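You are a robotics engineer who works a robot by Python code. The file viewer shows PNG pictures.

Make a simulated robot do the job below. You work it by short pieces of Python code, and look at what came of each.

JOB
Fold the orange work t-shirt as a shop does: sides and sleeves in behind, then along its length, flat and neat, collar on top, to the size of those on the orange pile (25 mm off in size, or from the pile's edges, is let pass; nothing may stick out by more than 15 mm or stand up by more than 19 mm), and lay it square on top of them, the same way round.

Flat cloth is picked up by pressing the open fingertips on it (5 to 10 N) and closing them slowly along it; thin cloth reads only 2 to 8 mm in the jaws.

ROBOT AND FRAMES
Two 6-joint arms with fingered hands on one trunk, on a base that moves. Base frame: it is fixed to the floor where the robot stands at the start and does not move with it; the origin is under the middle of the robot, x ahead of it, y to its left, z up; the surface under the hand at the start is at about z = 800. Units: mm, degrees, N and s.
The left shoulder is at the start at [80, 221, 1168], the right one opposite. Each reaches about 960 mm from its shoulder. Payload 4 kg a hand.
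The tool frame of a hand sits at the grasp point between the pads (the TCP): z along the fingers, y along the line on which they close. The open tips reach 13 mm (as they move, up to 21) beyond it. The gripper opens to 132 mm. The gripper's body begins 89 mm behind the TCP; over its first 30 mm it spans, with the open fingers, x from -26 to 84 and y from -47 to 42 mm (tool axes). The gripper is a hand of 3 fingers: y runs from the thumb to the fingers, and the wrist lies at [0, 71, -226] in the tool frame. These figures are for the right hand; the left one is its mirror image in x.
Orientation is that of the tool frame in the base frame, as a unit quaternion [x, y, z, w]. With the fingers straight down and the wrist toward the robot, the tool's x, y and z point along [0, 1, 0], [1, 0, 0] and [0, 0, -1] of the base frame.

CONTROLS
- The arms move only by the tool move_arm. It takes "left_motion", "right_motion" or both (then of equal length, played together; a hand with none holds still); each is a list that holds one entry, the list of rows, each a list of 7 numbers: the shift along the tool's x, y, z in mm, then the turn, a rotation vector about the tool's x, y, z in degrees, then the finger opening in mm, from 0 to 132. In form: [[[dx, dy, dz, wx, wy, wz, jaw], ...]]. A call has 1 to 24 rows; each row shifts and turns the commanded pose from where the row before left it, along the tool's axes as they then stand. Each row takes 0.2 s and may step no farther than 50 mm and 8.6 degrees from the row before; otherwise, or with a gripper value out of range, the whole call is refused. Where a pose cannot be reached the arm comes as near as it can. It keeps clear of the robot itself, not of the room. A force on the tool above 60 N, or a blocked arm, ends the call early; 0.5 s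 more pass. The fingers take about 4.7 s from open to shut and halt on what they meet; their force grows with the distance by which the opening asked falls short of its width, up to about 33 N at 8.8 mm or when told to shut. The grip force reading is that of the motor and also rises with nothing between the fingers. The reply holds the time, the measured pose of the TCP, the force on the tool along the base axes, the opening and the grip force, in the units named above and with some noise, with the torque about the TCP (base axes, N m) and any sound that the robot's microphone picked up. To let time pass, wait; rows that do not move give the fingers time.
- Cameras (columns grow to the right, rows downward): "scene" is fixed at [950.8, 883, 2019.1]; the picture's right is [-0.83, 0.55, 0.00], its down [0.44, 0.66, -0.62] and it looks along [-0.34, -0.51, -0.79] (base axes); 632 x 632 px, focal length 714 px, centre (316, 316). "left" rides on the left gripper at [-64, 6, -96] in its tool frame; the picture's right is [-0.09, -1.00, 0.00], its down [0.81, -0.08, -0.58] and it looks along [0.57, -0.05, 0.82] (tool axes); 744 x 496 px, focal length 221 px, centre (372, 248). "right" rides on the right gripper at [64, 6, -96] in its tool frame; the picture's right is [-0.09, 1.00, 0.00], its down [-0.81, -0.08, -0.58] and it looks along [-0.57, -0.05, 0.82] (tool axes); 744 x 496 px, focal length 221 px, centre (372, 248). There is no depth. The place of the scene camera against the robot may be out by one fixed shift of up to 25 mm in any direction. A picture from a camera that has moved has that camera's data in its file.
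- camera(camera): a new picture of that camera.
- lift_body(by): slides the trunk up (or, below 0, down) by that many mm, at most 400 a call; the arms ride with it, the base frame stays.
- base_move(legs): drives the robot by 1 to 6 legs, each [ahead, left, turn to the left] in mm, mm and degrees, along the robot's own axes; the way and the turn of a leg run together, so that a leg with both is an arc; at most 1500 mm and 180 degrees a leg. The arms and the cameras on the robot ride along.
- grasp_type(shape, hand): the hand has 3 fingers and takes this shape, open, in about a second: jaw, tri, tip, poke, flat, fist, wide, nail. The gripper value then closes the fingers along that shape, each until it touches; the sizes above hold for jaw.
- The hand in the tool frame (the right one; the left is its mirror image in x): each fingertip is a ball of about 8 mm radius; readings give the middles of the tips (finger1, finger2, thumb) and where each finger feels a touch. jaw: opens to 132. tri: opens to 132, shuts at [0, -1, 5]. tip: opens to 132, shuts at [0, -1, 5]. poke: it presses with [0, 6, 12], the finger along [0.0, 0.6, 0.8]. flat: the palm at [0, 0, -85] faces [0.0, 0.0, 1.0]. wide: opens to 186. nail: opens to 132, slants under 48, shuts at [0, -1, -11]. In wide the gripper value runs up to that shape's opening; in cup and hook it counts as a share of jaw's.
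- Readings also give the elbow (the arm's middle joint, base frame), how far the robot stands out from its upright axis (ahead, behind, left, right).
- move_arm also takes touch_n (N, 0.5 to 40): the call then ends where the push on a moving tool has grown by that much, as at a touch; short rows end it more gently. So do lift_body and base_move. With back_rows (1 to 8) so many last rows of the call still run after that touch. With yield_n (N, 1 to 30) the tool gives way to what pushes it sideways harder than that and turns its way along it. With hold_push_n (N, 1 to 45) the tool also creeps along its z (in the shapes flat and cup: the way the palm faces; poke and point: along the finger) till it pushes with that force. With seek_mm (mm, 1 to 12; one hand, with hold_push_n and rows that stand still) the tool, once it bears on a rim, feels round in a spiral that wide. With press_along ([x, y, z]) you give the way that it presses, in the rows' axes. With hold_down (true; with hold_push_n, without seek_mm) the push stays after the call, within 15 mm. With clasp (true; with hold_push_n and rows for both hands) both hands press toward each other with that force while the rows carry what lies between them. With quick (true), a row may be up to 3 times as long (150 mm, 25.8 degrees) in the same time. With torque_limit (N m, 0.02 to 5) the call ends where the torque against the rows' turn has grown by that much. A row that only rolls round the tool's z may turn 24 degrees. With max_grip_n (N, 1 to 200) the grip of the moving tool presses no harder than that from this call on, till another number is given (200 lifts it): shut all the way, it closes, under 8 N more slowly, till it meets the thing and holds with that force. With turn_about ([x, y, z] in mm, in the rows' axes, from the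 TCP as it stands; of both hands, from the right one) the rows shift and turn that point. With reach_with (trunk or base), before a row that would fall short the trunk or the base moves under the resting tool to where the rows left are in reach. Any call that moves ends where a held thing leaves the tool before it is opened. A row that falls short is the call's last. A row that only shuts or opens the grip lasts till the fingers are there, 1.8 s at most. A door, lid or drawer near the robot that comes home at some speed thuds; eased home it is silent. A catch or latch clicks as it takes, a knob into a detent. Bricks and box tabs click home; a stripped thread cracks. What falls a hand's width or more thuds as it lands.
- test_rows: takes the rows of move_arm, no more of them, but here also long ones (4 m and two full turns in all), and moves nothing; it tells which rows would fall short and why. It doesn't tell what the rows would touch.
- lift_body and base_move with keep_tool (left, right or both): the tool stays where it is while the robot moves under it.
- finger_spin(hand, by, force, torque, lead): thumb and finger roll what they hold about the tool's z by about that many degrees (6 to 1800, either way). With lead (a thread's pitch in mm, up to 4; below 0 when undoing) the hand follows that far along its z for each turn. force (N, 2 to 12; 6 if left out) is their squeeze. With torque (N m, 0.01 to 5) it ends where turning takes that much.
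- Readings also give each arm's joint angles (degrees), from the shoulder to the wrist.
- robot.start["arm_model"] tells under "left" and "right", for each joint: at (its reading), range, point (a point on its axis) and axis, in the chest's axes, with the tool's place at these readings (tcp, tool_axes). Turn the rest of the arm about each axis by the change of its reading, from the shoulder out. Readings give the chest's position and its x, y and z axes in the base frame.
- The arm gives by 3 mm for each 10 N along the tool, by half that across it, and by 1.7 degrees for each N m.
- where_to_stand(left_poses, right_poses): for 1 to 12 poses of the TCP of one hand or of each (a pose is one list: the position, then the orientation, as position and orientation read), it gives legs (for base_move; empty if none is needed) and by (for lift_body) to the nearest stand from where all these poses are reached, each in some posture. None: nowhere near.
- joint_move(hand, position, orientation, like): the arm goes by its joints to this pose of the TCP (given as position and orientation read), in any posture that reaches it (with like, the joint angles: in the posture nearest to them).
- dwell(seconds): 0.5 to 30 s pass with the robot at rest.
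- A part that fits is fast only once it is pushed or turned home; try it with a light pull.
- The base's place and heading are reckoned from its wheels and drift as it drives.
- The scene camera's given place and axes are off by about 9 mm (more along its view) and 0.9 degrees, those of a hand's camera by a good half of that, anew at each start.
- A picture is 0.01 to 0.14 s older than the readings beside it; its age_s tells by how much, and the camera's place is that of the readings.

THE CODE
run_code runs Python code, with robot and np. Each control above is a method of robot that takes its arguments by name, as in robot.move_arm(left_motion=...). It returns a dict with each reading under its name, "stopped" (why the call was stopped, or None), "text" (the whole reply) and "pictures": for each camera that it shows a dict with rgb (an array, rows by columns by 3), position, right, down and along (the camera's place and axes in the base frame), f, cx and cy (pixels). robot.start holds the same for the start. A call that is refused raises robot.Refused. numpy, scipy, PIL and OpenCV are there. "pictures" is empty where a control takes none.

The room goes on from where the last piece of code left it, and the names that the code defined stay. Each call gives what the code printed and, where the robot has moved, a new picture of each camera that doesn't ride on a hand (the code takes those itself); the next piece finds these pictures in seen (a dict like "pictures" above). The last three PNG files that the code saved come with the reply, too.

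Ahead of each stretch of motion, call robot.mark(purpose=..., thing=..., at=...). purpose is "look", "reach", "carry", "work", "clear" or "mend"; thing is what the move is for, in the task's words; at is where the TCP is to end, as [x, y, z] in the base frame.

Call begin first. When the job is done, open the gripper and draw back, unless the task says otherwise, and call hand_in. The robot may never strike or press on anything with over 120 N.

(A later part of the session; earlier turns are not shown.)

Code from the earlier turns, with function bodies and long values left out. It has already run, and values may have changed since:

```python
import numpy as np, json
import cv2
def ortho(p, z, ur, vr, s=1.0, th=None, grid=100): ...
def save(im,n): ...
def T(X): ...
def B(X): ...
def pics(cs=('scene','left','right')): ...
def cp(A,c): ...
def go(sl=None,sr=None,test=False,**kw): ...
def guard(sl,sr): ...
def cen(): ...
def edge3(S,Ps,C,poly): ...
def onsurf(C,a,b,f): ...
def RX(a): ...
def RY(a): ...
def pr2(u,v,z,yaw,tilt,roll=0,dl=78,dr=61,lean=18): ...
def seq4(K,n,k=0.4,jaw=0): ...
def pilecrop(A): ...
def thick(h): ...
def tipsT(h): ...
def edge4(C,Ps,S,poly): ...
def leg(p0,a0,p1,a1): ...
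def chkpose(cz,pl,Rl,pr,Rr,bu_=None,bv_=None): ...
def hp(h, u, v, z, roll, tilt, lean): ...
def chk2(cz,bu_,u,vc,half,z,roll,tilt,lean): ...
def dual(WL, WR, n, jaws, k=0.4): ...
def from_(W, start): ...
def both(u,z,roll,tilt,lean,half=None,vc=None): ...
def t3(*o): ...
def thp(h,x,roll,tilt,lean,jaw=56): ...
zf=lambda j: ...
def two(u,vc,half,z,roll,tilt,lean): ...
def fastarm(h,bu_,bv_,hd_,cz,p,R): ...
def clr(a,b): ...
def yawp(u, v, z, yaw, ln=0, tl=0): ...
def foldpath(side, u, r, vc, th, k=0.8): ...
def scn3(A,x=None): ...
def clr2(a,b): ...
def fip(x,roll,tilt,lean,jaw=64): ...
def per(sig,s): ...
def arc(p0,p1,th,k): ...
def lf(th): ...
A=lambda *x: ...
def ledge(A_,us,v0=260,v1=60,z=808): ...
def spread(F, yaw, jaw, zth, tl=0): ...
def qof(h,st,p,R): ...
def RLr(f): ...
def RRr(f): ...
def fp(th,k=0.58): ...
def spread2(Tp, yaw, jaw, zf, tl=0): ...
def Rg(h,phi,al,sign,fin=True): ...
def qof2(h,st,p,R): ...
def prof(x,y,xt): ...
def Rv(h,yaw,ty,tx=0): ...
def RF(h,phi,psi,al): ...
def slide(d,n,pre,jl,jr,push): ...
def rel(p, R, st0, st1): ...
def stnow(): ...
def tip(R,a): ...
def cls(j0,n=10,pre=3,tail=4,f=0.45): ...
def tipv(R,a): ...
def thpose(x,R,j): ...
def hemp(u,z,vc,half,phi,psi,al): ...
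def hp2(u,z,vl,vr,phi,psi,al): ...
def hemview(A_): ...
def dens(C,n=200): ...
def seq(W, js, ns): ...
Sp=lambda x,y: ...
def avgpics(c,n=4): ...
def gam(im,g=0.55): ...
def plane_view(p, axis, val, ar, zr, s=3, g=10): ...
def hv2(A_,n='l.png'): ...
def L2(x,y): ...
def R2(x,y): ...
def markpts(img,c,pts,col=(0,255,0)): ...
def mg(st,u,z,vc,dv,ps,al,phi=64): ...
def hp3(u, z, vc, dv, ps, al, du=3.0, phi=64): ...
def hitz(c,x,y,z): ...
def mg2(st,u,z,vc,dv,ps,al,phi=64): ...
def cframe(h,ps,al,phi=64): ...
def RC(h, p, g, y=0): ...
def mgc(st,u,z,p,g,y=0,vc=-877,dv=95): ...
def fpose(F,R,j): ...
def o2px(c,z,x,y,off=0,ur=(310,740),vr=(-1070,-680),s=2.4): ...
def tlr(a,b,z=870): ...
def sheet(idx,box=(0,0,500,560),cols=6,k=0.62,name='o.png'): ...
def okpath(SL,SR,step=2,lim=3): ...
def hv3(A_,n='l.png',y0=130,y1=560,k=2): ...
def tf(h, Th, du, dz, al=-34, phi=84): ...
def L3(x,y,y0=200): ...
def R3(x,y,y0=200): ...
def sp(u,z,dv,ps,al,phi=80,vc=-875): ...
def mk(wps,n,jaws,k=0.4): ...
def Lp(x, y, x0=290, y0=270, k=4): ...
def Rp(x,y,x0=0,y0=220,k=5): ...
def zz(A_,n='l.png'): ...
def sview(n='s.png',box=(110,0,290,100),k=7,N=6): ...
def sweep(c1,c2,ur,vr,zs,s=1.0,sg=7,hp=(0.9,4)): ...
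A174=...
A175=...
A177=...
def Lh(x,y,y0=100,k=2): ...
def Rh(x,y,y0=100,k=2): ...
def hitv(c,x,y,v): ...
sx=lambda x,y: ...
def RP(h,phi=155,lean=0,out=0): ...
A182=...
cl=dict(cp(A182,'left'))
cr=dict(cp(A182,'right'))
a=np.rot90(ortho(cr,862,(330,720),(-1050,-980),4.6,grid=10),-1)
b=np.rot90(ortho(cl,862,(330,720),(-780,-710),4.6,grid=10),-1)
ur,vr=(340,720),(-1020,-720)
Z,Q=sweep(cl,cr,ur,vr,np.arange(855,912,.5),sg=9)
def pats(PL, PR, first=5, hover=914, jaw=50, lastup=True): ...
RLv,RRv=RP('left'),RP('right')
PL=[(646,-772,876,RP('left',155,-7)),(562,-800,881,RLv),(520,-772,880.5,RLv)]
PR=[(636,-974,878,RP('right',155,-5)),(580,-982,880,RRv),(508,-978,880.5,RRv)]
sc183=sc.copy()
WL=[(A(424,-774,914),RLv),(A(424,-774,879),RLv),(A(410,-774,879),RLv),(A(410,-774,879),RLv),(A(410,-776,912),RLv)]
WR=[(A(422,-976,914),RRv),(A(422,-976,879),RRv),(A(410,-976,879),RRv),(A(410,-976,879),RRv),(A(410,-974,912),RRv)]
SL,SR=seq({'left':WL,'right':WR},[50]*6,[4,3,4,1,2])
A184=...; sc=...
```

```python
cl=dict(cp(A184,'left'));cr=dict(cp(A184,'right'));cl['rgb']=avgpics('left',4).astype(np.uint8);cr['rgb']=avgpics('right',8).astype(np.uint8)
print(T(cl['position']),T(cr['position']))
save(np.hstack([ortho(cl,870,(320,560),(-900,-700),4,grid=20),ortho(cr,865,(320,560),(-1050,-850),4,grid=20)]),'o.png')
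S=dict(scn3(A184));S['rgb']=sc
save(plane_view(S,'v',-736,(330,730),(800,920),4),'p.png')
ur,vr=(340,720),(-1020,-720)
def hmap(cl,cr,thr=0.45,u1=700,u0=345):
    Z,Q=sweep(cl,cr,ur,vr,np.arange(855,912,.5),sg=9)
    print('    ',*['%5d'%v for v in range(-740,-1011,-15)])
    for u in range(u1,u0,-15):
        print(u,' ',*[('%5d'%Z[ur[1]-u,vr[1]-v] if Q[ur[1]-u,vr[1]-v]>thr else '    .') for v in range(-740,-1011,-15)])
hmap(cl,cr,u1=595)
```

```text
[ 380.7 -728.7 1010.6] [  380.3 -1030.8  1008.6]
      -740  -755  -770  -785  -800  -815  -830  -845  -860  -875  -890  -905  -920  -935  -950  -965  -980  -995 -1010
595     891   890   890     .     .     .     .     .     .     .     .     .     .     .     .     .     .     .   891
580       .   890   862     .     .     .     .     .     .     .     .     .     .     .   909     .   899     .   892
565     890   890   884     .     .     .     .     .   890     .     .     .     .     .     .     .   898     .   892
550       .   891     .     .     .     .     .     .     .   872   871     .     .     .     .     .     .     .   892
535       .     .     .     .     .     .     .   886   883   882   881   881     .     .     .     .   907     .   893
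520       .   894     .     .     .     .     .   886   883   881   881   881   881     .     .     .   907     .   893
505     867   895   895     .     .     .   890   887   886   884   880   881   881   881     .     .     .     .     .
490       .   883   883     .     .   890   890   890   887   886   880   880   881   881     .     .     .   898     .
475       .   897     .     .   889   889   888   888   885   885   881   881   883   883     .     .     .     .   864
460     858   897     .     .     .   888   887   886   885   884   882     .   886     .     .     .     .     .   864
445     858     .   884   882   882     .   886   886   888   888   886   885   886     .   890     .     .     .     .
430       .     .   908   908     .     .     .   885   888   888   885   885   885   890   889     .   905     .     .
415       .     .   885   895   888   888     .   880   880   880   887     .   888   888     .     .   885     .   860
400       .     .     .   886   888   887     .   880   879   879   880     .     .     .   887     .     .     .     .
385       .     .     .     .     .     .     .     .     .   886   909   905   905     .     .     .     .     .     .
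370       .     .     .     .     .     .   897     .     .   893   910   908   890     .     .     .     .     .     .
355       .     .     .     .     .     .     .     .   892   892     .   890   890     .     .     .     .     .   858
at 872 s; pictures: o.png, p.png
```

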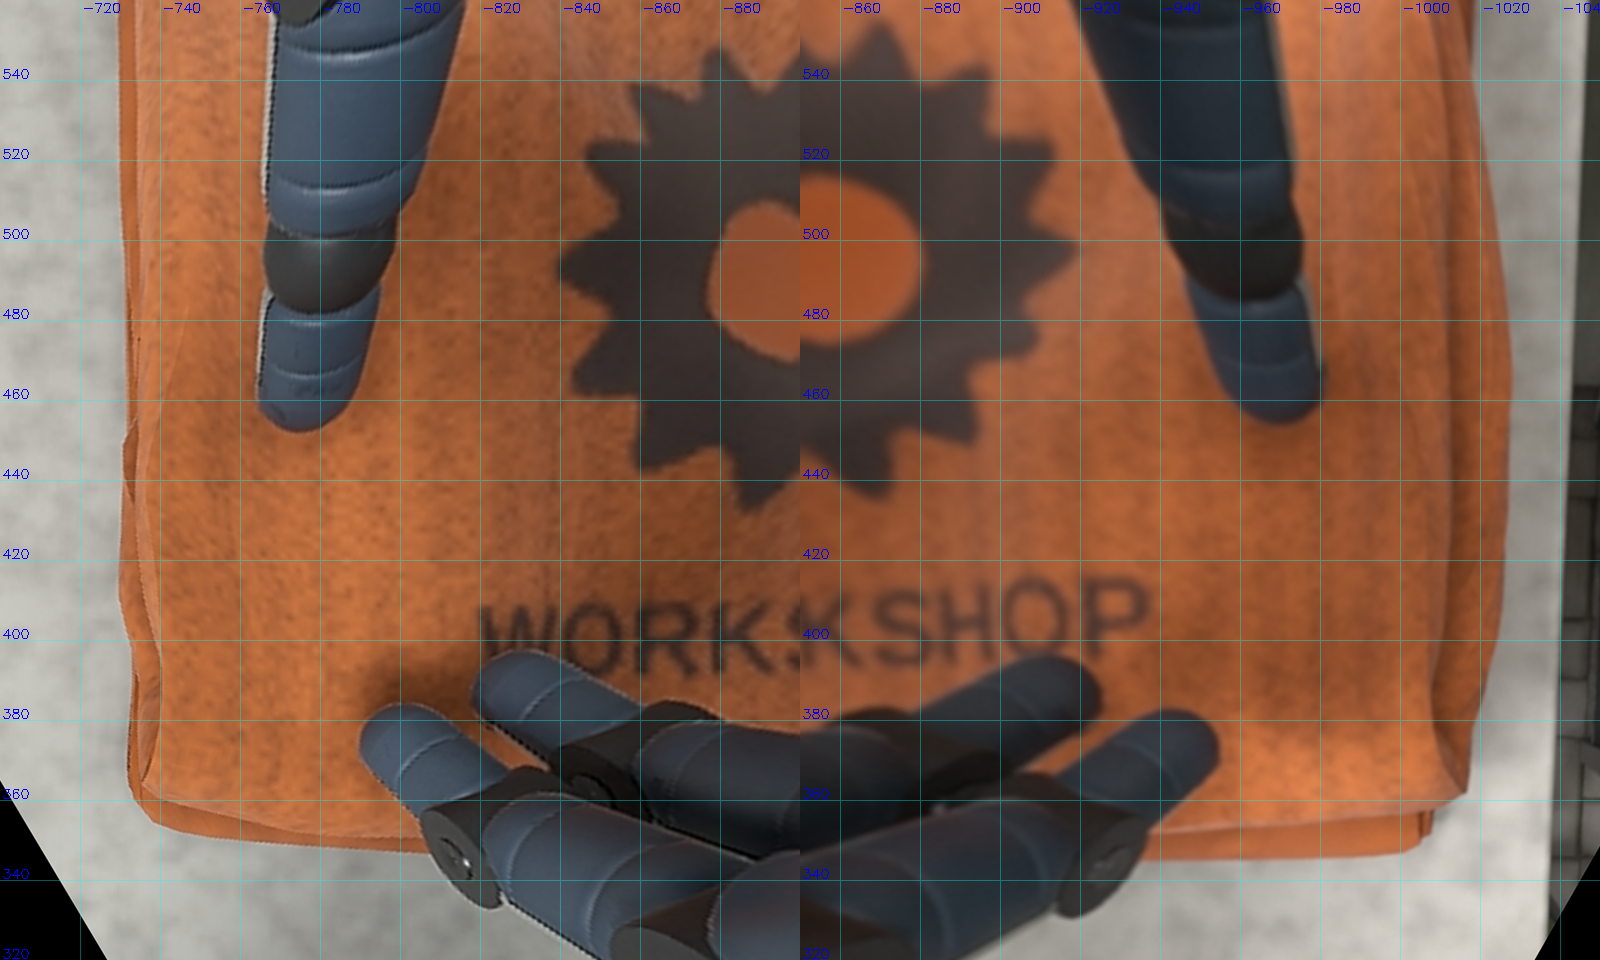

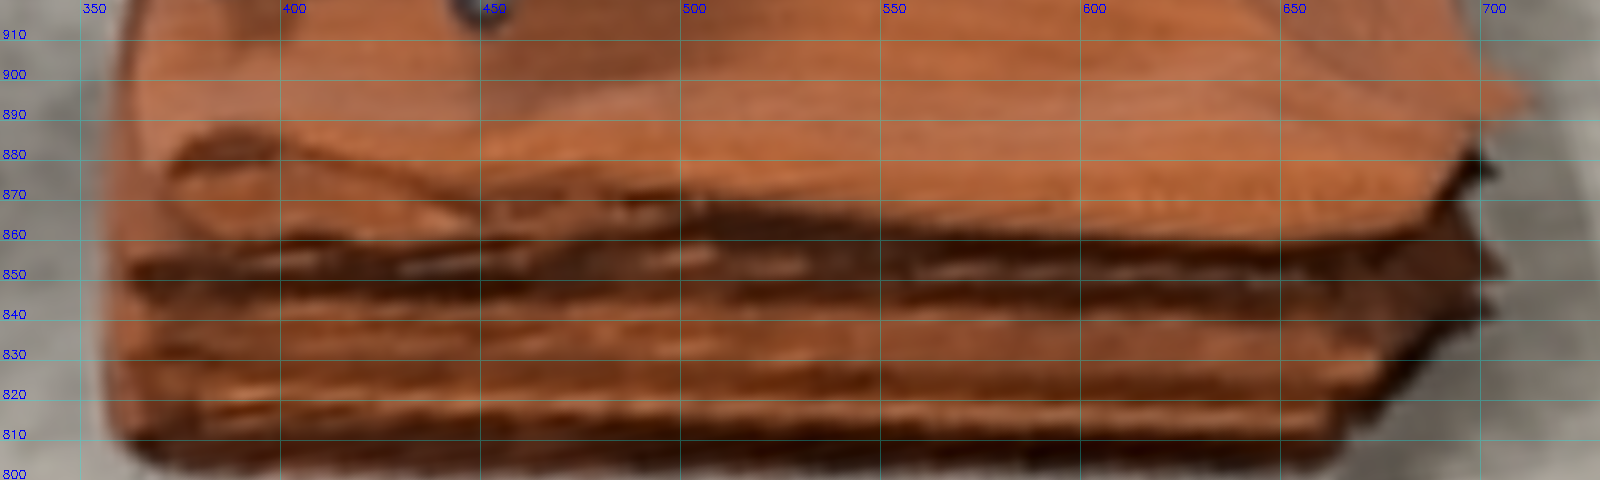

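```python
st=stnow()
RLc,RRc=RP('left',155,10),RP('right',155,10)
def f1pose(h,F,R_,j): # inboard finger tip at F
    s=1 if h=='left' else -1
    return (np.array(F,float)-R_@A(12*s*(1 if (R_@A(12*s,0,0))[1]*s<0 else -1),j/2+8.5,4.8),R_)
RRo=RP('right',160,6,10)
WL=[fpose((373,-753,908),RLc,50),fpose((373,-753,875),RLc,50),fpose((373,-753,875),RLc,50),fpose((376,-753,908),RLc,50),(A(450,-745,935),RP('left',155,5,10)),(A(470,-735,945),RP('left',155,0,15))]
WR=[fpose((371,-994,908),RRc,50),fpose((371,-994,875),RRc,50),fpose((371,-994,875),RRc,50),fpose((374,-996,908),RRc,50),f1pose('right',(400,-1038,900),RRo,50),f1pose('right',(412,-1042,867),RRo,50)]
SL,SR=seq({'left':WL,'right':WR},[50]*7,[3,3,1,2,3,3])
if okpath(SL,SR) and guard(SL,SR):
    r=go(SL,SR);print(tipsT('right'))
    A185=pics();sc=sview()
    save(np.vstack([cv2.resize(A185[h]['rgb'][::-1,::-1][100:],None,fx=1.8,fy=1.8,interpolation=cv2.INTER_CUBIC) for h in('left','right')]),'l.png')
```

```text
[27, 26, 29, 30, 27, 30, 28, 26, 26] [28, 28, 31, 32, 29, 22, 18, 18, 18]
t 875.4 stopped None base [-447.7, -752.9, -25.1] chest [-443.7, -754.7, 1359.5]
  left T [ 470.3 -735.   945.2] F [ 0.8 -2.6 -0.4] gap 50.9 gf 0.0 q [-5.4, 14.9, 0.0, 110.0, -7.9, -89.4, -145.5]
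  right T [  438.5 -1066.2   870.9] F [-0.1  0.5 -0.5] gap 49.8 gf 0.0 q [-3.8, 3.7, 0.0, 110.0, -7.5, -70.8, -153.8]
[array([  403.6, -1064.7,   861.3]), array([  411.2, -1042.7,   867. ]), array([  471.7, -1077.7,   868.1])]
at 875 s; pictures: scene, s.png, l.png
```

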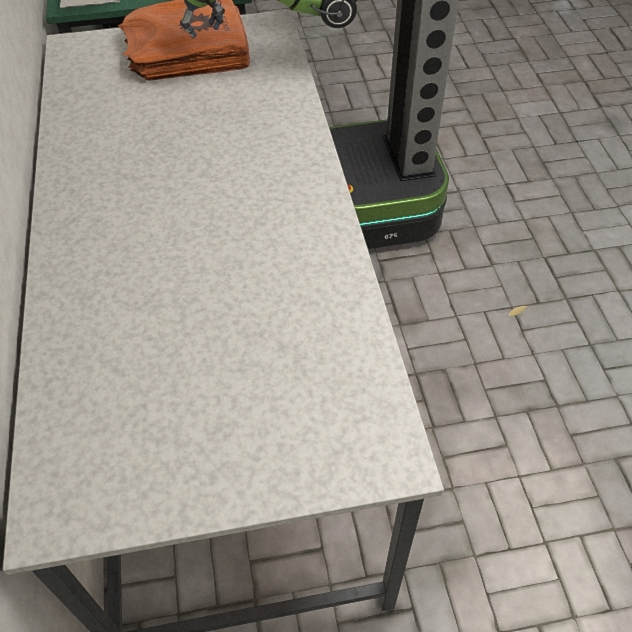

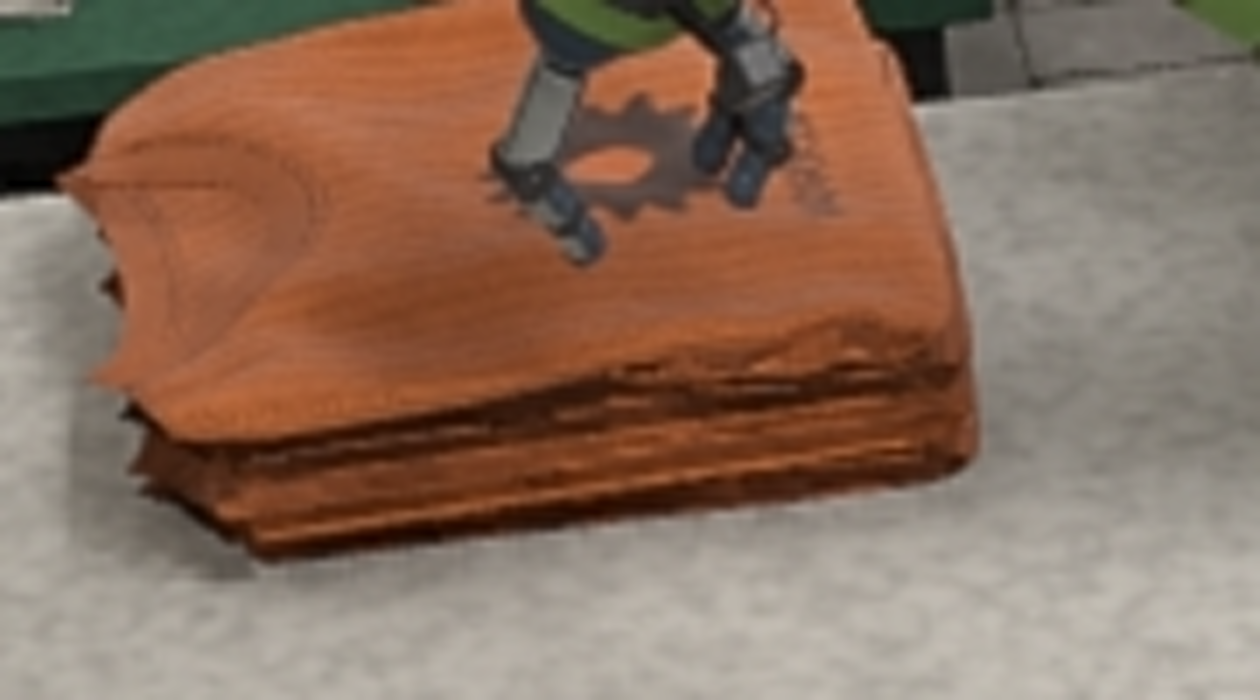

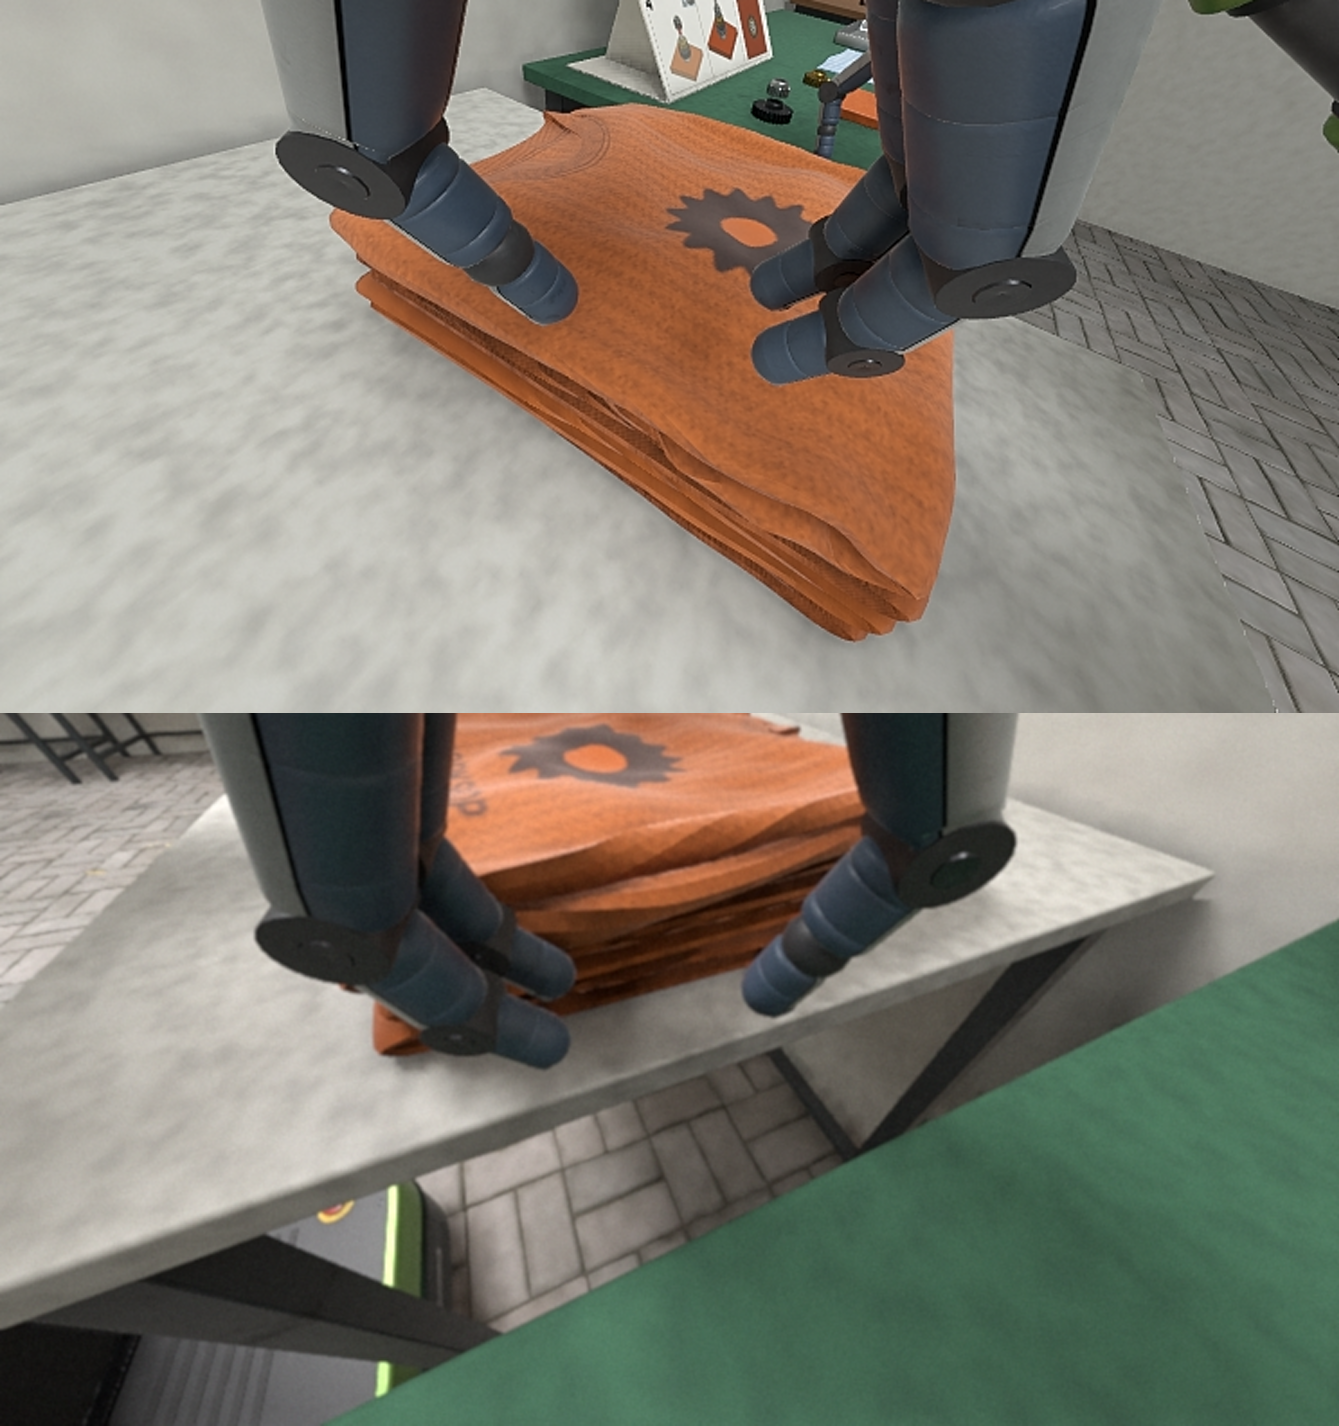

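```python
cr=dict(cp(A185,'right'));cr['rgb']=gam(avgpics('right',8),0.75)
print(T(cr['position']))
save(np.vstack([plane_view(cr,'v',-1026,(380,600),(820,920),7),plane_view(cr,'v',-1008,(380,600),(820,920),7)]),'p.png')
```

```text
[  403.5 -1139.8   953. ]
at 875 s; pictures: p.png
```

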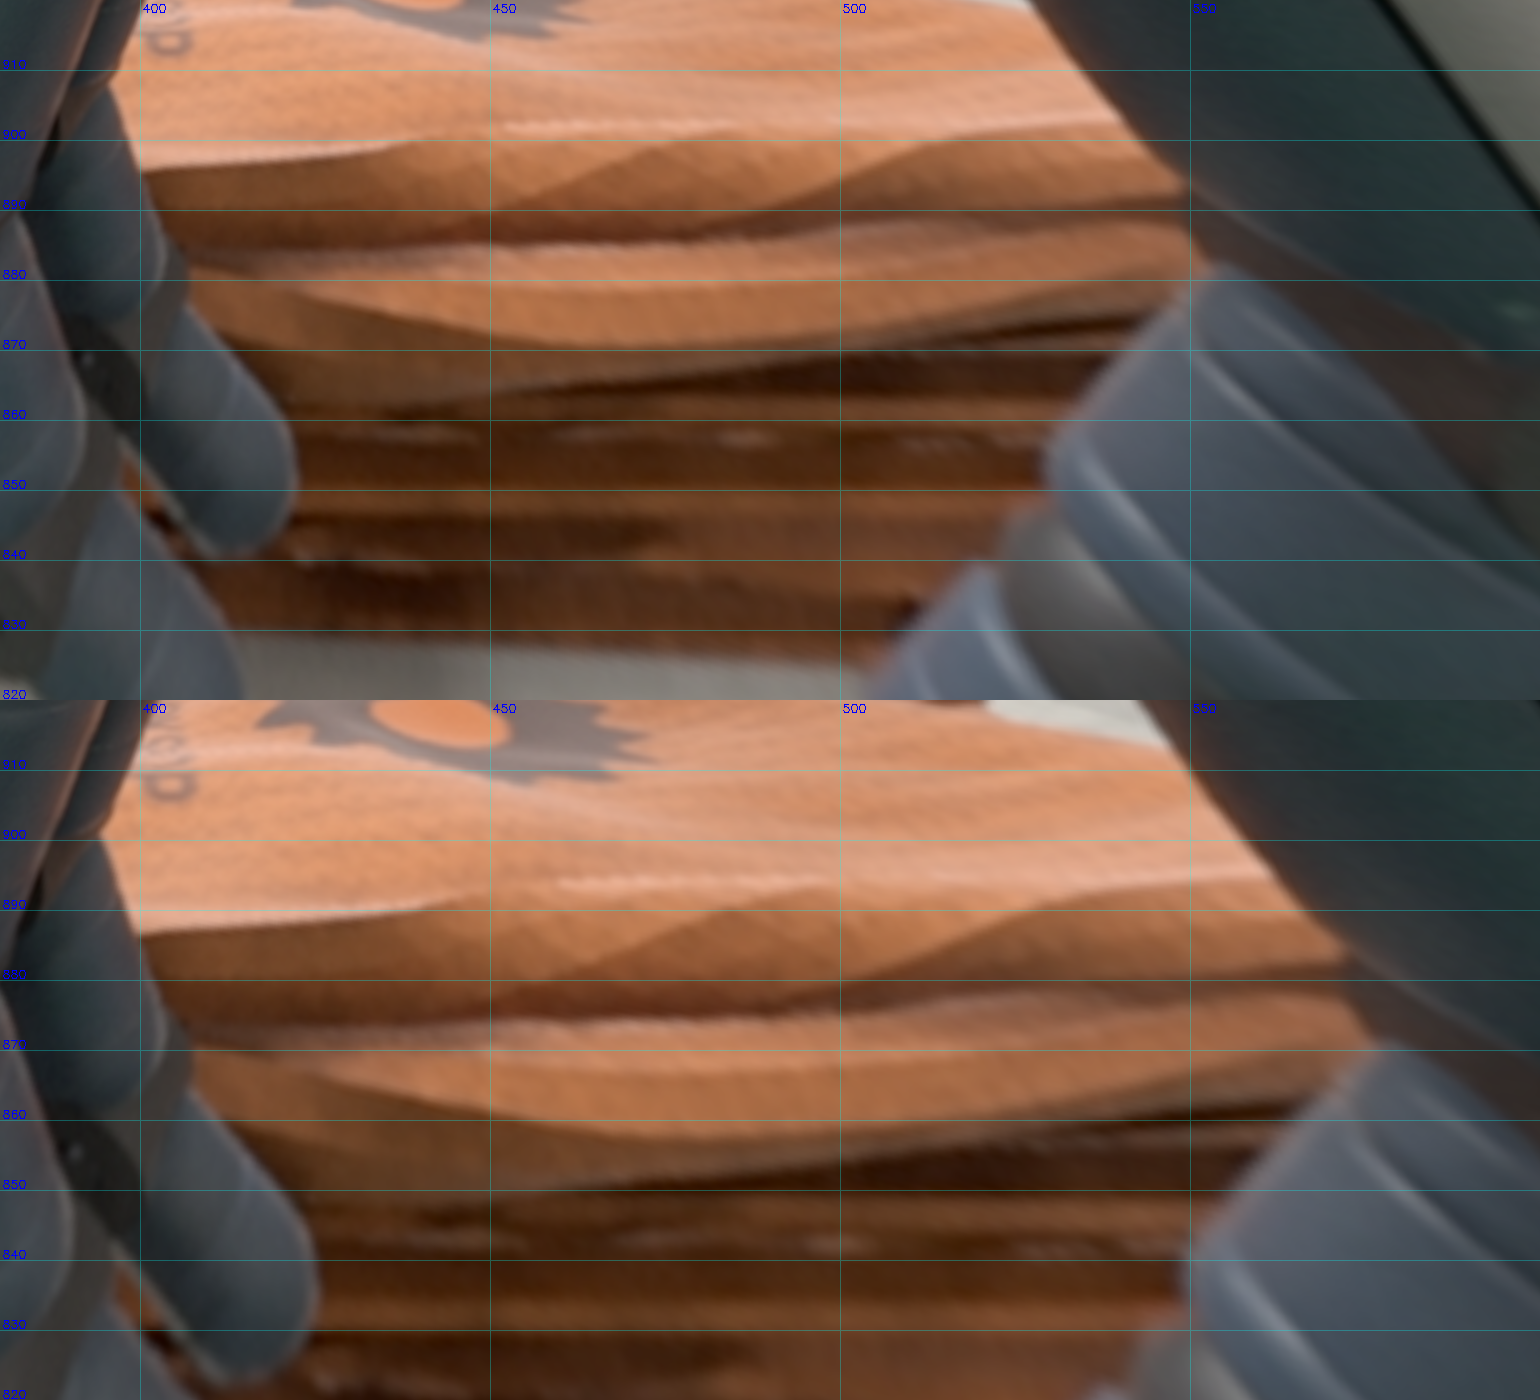

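```python
W=[];ns=[]
for i,u in enumerate((414,452,492)):
    if i: W.append(f1pose('right',(u,-1040,867.5),RRo,50));ns.append(2)
    W+=[f1pose('right',(u,-1018.5,868),RRo,50),f1pose('right',(u,-1018.5,868),RRo,50),f1pose('right',(u,-1039,867.5),RRo,50)];ns+=[3,1,2]
_,SR=seq({'right':W},[50]*(len(ns)+1),ns)
if okpath(None,SR) and guard(None,SR):
    robot.mark(purpose='work',thing='orange t-shirt: tuck the right side in',at=list(B(W[-2][0])))
    r=go(None,SR);print(tipsT('right'))
    A186=pics();sc=sview()
    cr=dict(cp(A186,'right'));cr['rgb']=gam(avgpics('right',8),0.75)
    save(np.vstack([cv2.resize(A186[h]['rgb'][::-1,::-1][100:],None,fx=1.8,fy=1.8,interpolation=cv2.INTER_CUBIC) for h in('left','right')]),'l.png')
    save(plane_view(cr,'v',-1016,(340,700),(820,920),5),'p.png')
```

```text
[] [20, 22, 20, 19, 19, 21, 20, 19, 19, 21, 21, 19]
t 880.4 stopped None base [-447.7, -752.9, -25.1] chest [-443.2, -755.2, 1359.5]
  left T [ 470.4 -735.   945.5] F [ 0.6 -2.7 -0.6] gap 50.9 gf 0.1 q [-5.4, 14.9, 0.0, 110.2, -7.9, -89.5, -145.5]
  right T [  518.9 -1062.7   871. ] F [ 0.4  1.1 -0.7] gap 49.8 gf 0.1 q [-3.7, 15.5, 0.0, 94.8, -7.2, -67.2, -153.2]
[array([  484. , -1061.2,   861.4]), array([  491.6, -1039.2,   867.3]), array([  552.1, -1074.1,   868.1])]
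at 880 s; pictures: scene, s.png, l.png, p.png
```

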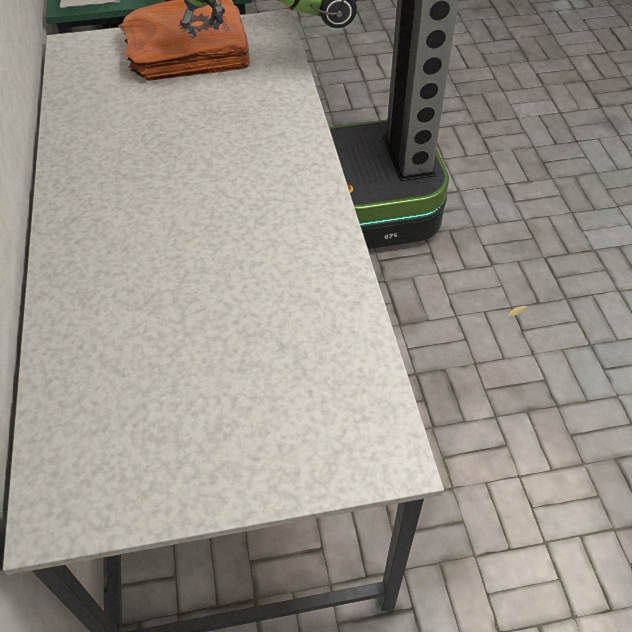

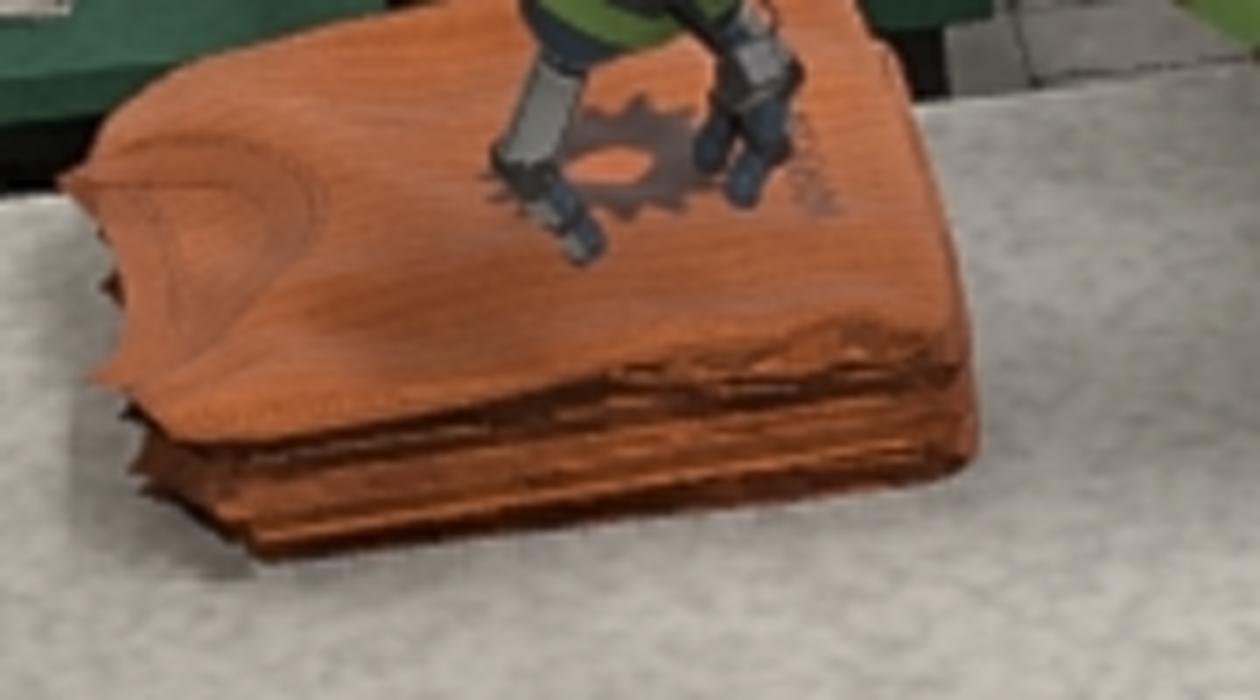

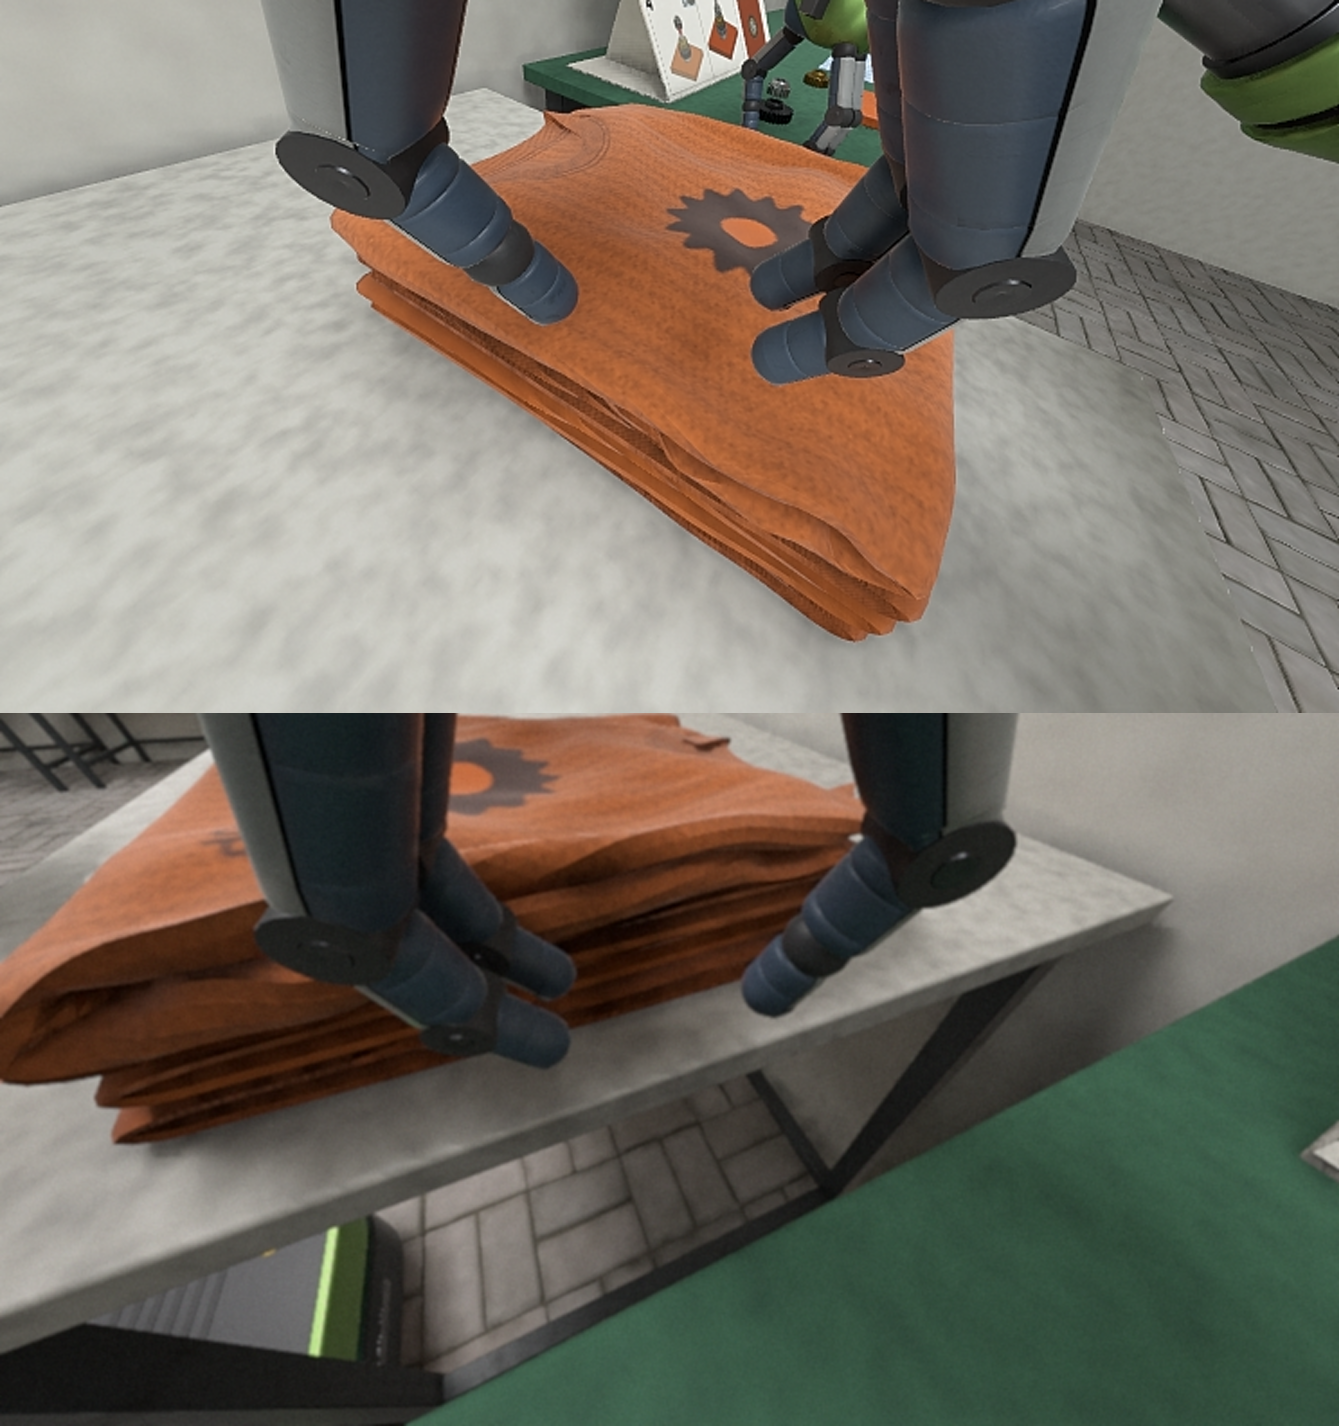

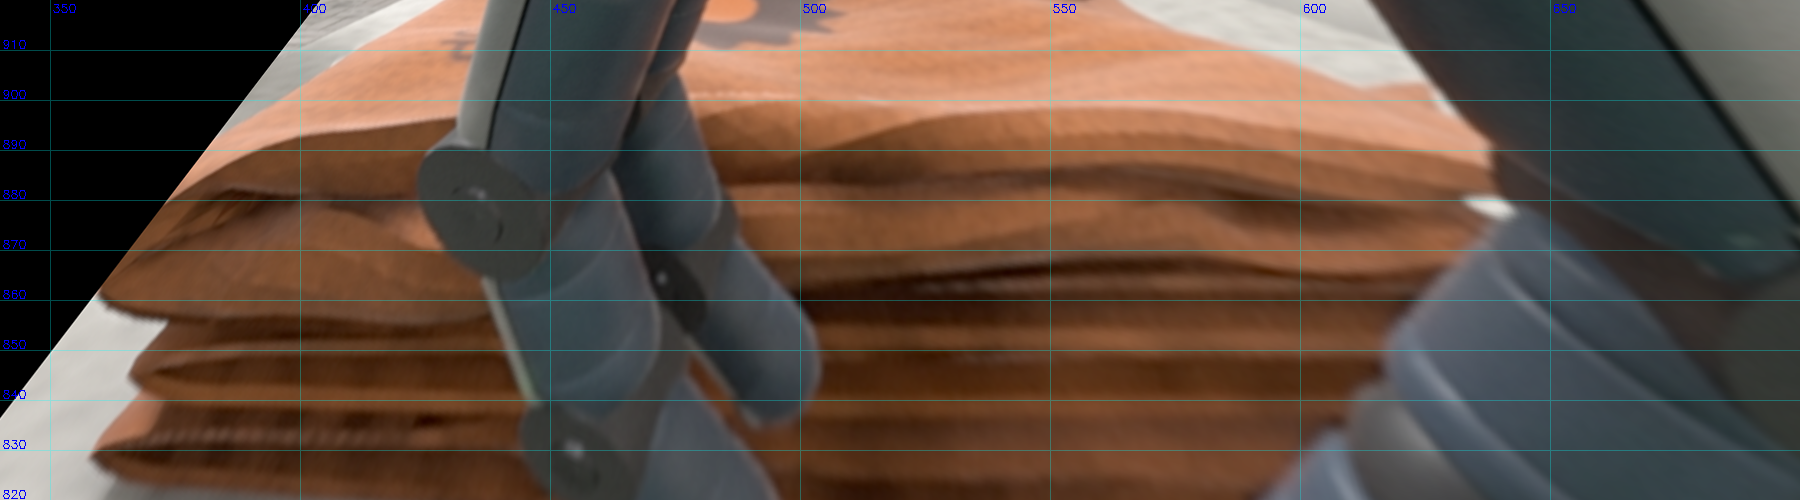

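```python
WL=[(A(480,-748,965),RP('left',155,0,8)),(A(500,-765,1000),RP('left'))]
WR=[(A(515,-1045,930),RP('right',158,4,7)),(A(500,-982,1000),RP('right'))]
SL,SR=seq({'left':WL,'right':WR},[50,58,80],[3,5])
if okpath(SL,SR) and guard(SL,SR):
    robot.mark(purpose='clear',thing='orange t-shirt on the pile',at=list(B(A(500,-982,1000))))
    r=go(SL,SR)
    A187=pics();sc=sview()
    cl=dict(cp(A187,'left'));cr=dict(cp(A187,'right'));cl['rgb']=avgpics('left',4).astype(np.uint8);cr['rgb']=avgpics('right',8).astype(np.uint8)
    print(T(cl['position']),T(cr['position']))
    save(np.hstack([ortho(c,868,(320,740),(-1050,-700),2.6,grid=20) for c in(cl,cr)]),'o.png')
    a=np.rot90(ortho(cr,866,(330,720),(-1050,-980),4.6,grid=10),-1);b=np.rot90(ortho(cl,866,(330,720),(-780,-710),4.6,grid=10),-1)
    save(np.vstack([b,a]),'p.png')
    hmap(cl,cr)
```

```text
[25, 23, 21, 19, 19] [20, 21, 22, 23, 20]
t 883.2 stopped None base [-447.7, -752.9, -25.1] chest [-442.7, -755.0, 1359.4]
  left T [ 500.4 -764.6  999.8] F [ 0.9 -3.6 -0.8] gap 78.2 gf 0.0 q [-15.4, 25.8, 0.0, 103.8, -26.0, -97.3, -148.2]
  right T [ 498.6 -982.5  999.9] F [ 0.7  0.6 -1.2] gap 80.3 gf 0.0 q [-18.3, 26.8, 0.0, 102.0, -25.3, -95.4, -148.9]
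[ 471.  -716.7 1098.8] [  468.2 -1039.   1096.2]
      -740  -755  -770  -785  -800  -815  -830  -845  -860  -875  -890  -905  -920  -935  -950  -965  -980  -995 -1010
700       .     .     .     .     .     .   865   859   857   866   865     .     .     .     .     .     .     .     .
685       .     .     .     .     .     .   867   865   865   872   869     .     .     .     .     .     .     .     .
670     877     .     .     .     .     .     .     .   880   877   875     .     .     .     .     .     .     .     .
655     877     .     .     .     .     .     .     .     .     .   870   870     .     .     .     .     .     .   861
640       .   895     .     .   902     .     .     .     .     .     .     .     .     .     .     .   911     .   885
625       .   894     .     .     .   886   886     .     .     .     .     .     .     .     .     .     .     .   886
610       .     .     .     .     .   888   887   886     .     .     .     .   892   892     .     .     .     .   887
595       .   873   863   863   872   890   889   888   888   862   891   892   892     .     .   858   858   890   888
580       .   874   863   863   863   891   890   889   890   890   890     .     .     .   867   856   856     .   889
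565       .   883   883   864   891   891   890   890   890     .     .     .   886   884   865   855     .     .   890
550       .   884   865     .   892   891   905   905     .   867     .   885   884     .   855   880     .     .   890
535       .     .     .     .   893     .     .   886   883   882   881   881   883   903   880   880     .     .   894
520     855   879   887     .     .     .     .   886   883   882   881   881   881   882   881   881   881     .   894
505     855   871   887   903     .   891   890   887   886   885   879   881   881   881   881   882   882     .   893
490       .   870   887   902   889   890   890   889   887   886   879   880   881   881     .     .     .   895   894
475       .   895   886   901   888   888   888   888   885     .   880   880   882   883     .     .     .   895   893
460       .     .     .     .     .     .     .     .     .     .     .     .     .     .     .   890     .   895   892
445       .     .     .     .     .     .     .     .     .     .     .     .     .     .     .     .     .     .     .
430       .     .     .     .     .     .     .     .     .     .     .     .     .     .     .     .     .     .     .
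415       .     .     .     .     .     .     .     .     .   870   870     .     .     .     .     .     .     .     .
400       .     .     .     .     .     .     .     .     .     .     .     .     .     .     .     .     .     .     .
385       .     .     .     .     .     .     .     .     .     .     .     .     .     .     .     .     .     .     .
370       .     .     .     .     .     .     .     .     .     .     .     .     .     .     .     .     .     .     .
355       .     .     .     .     .     .     .   880     .   897     .     .     .     .     .     .     .     .     .
at 883 s; pictures: scene, s.png, o.png, p.png
```

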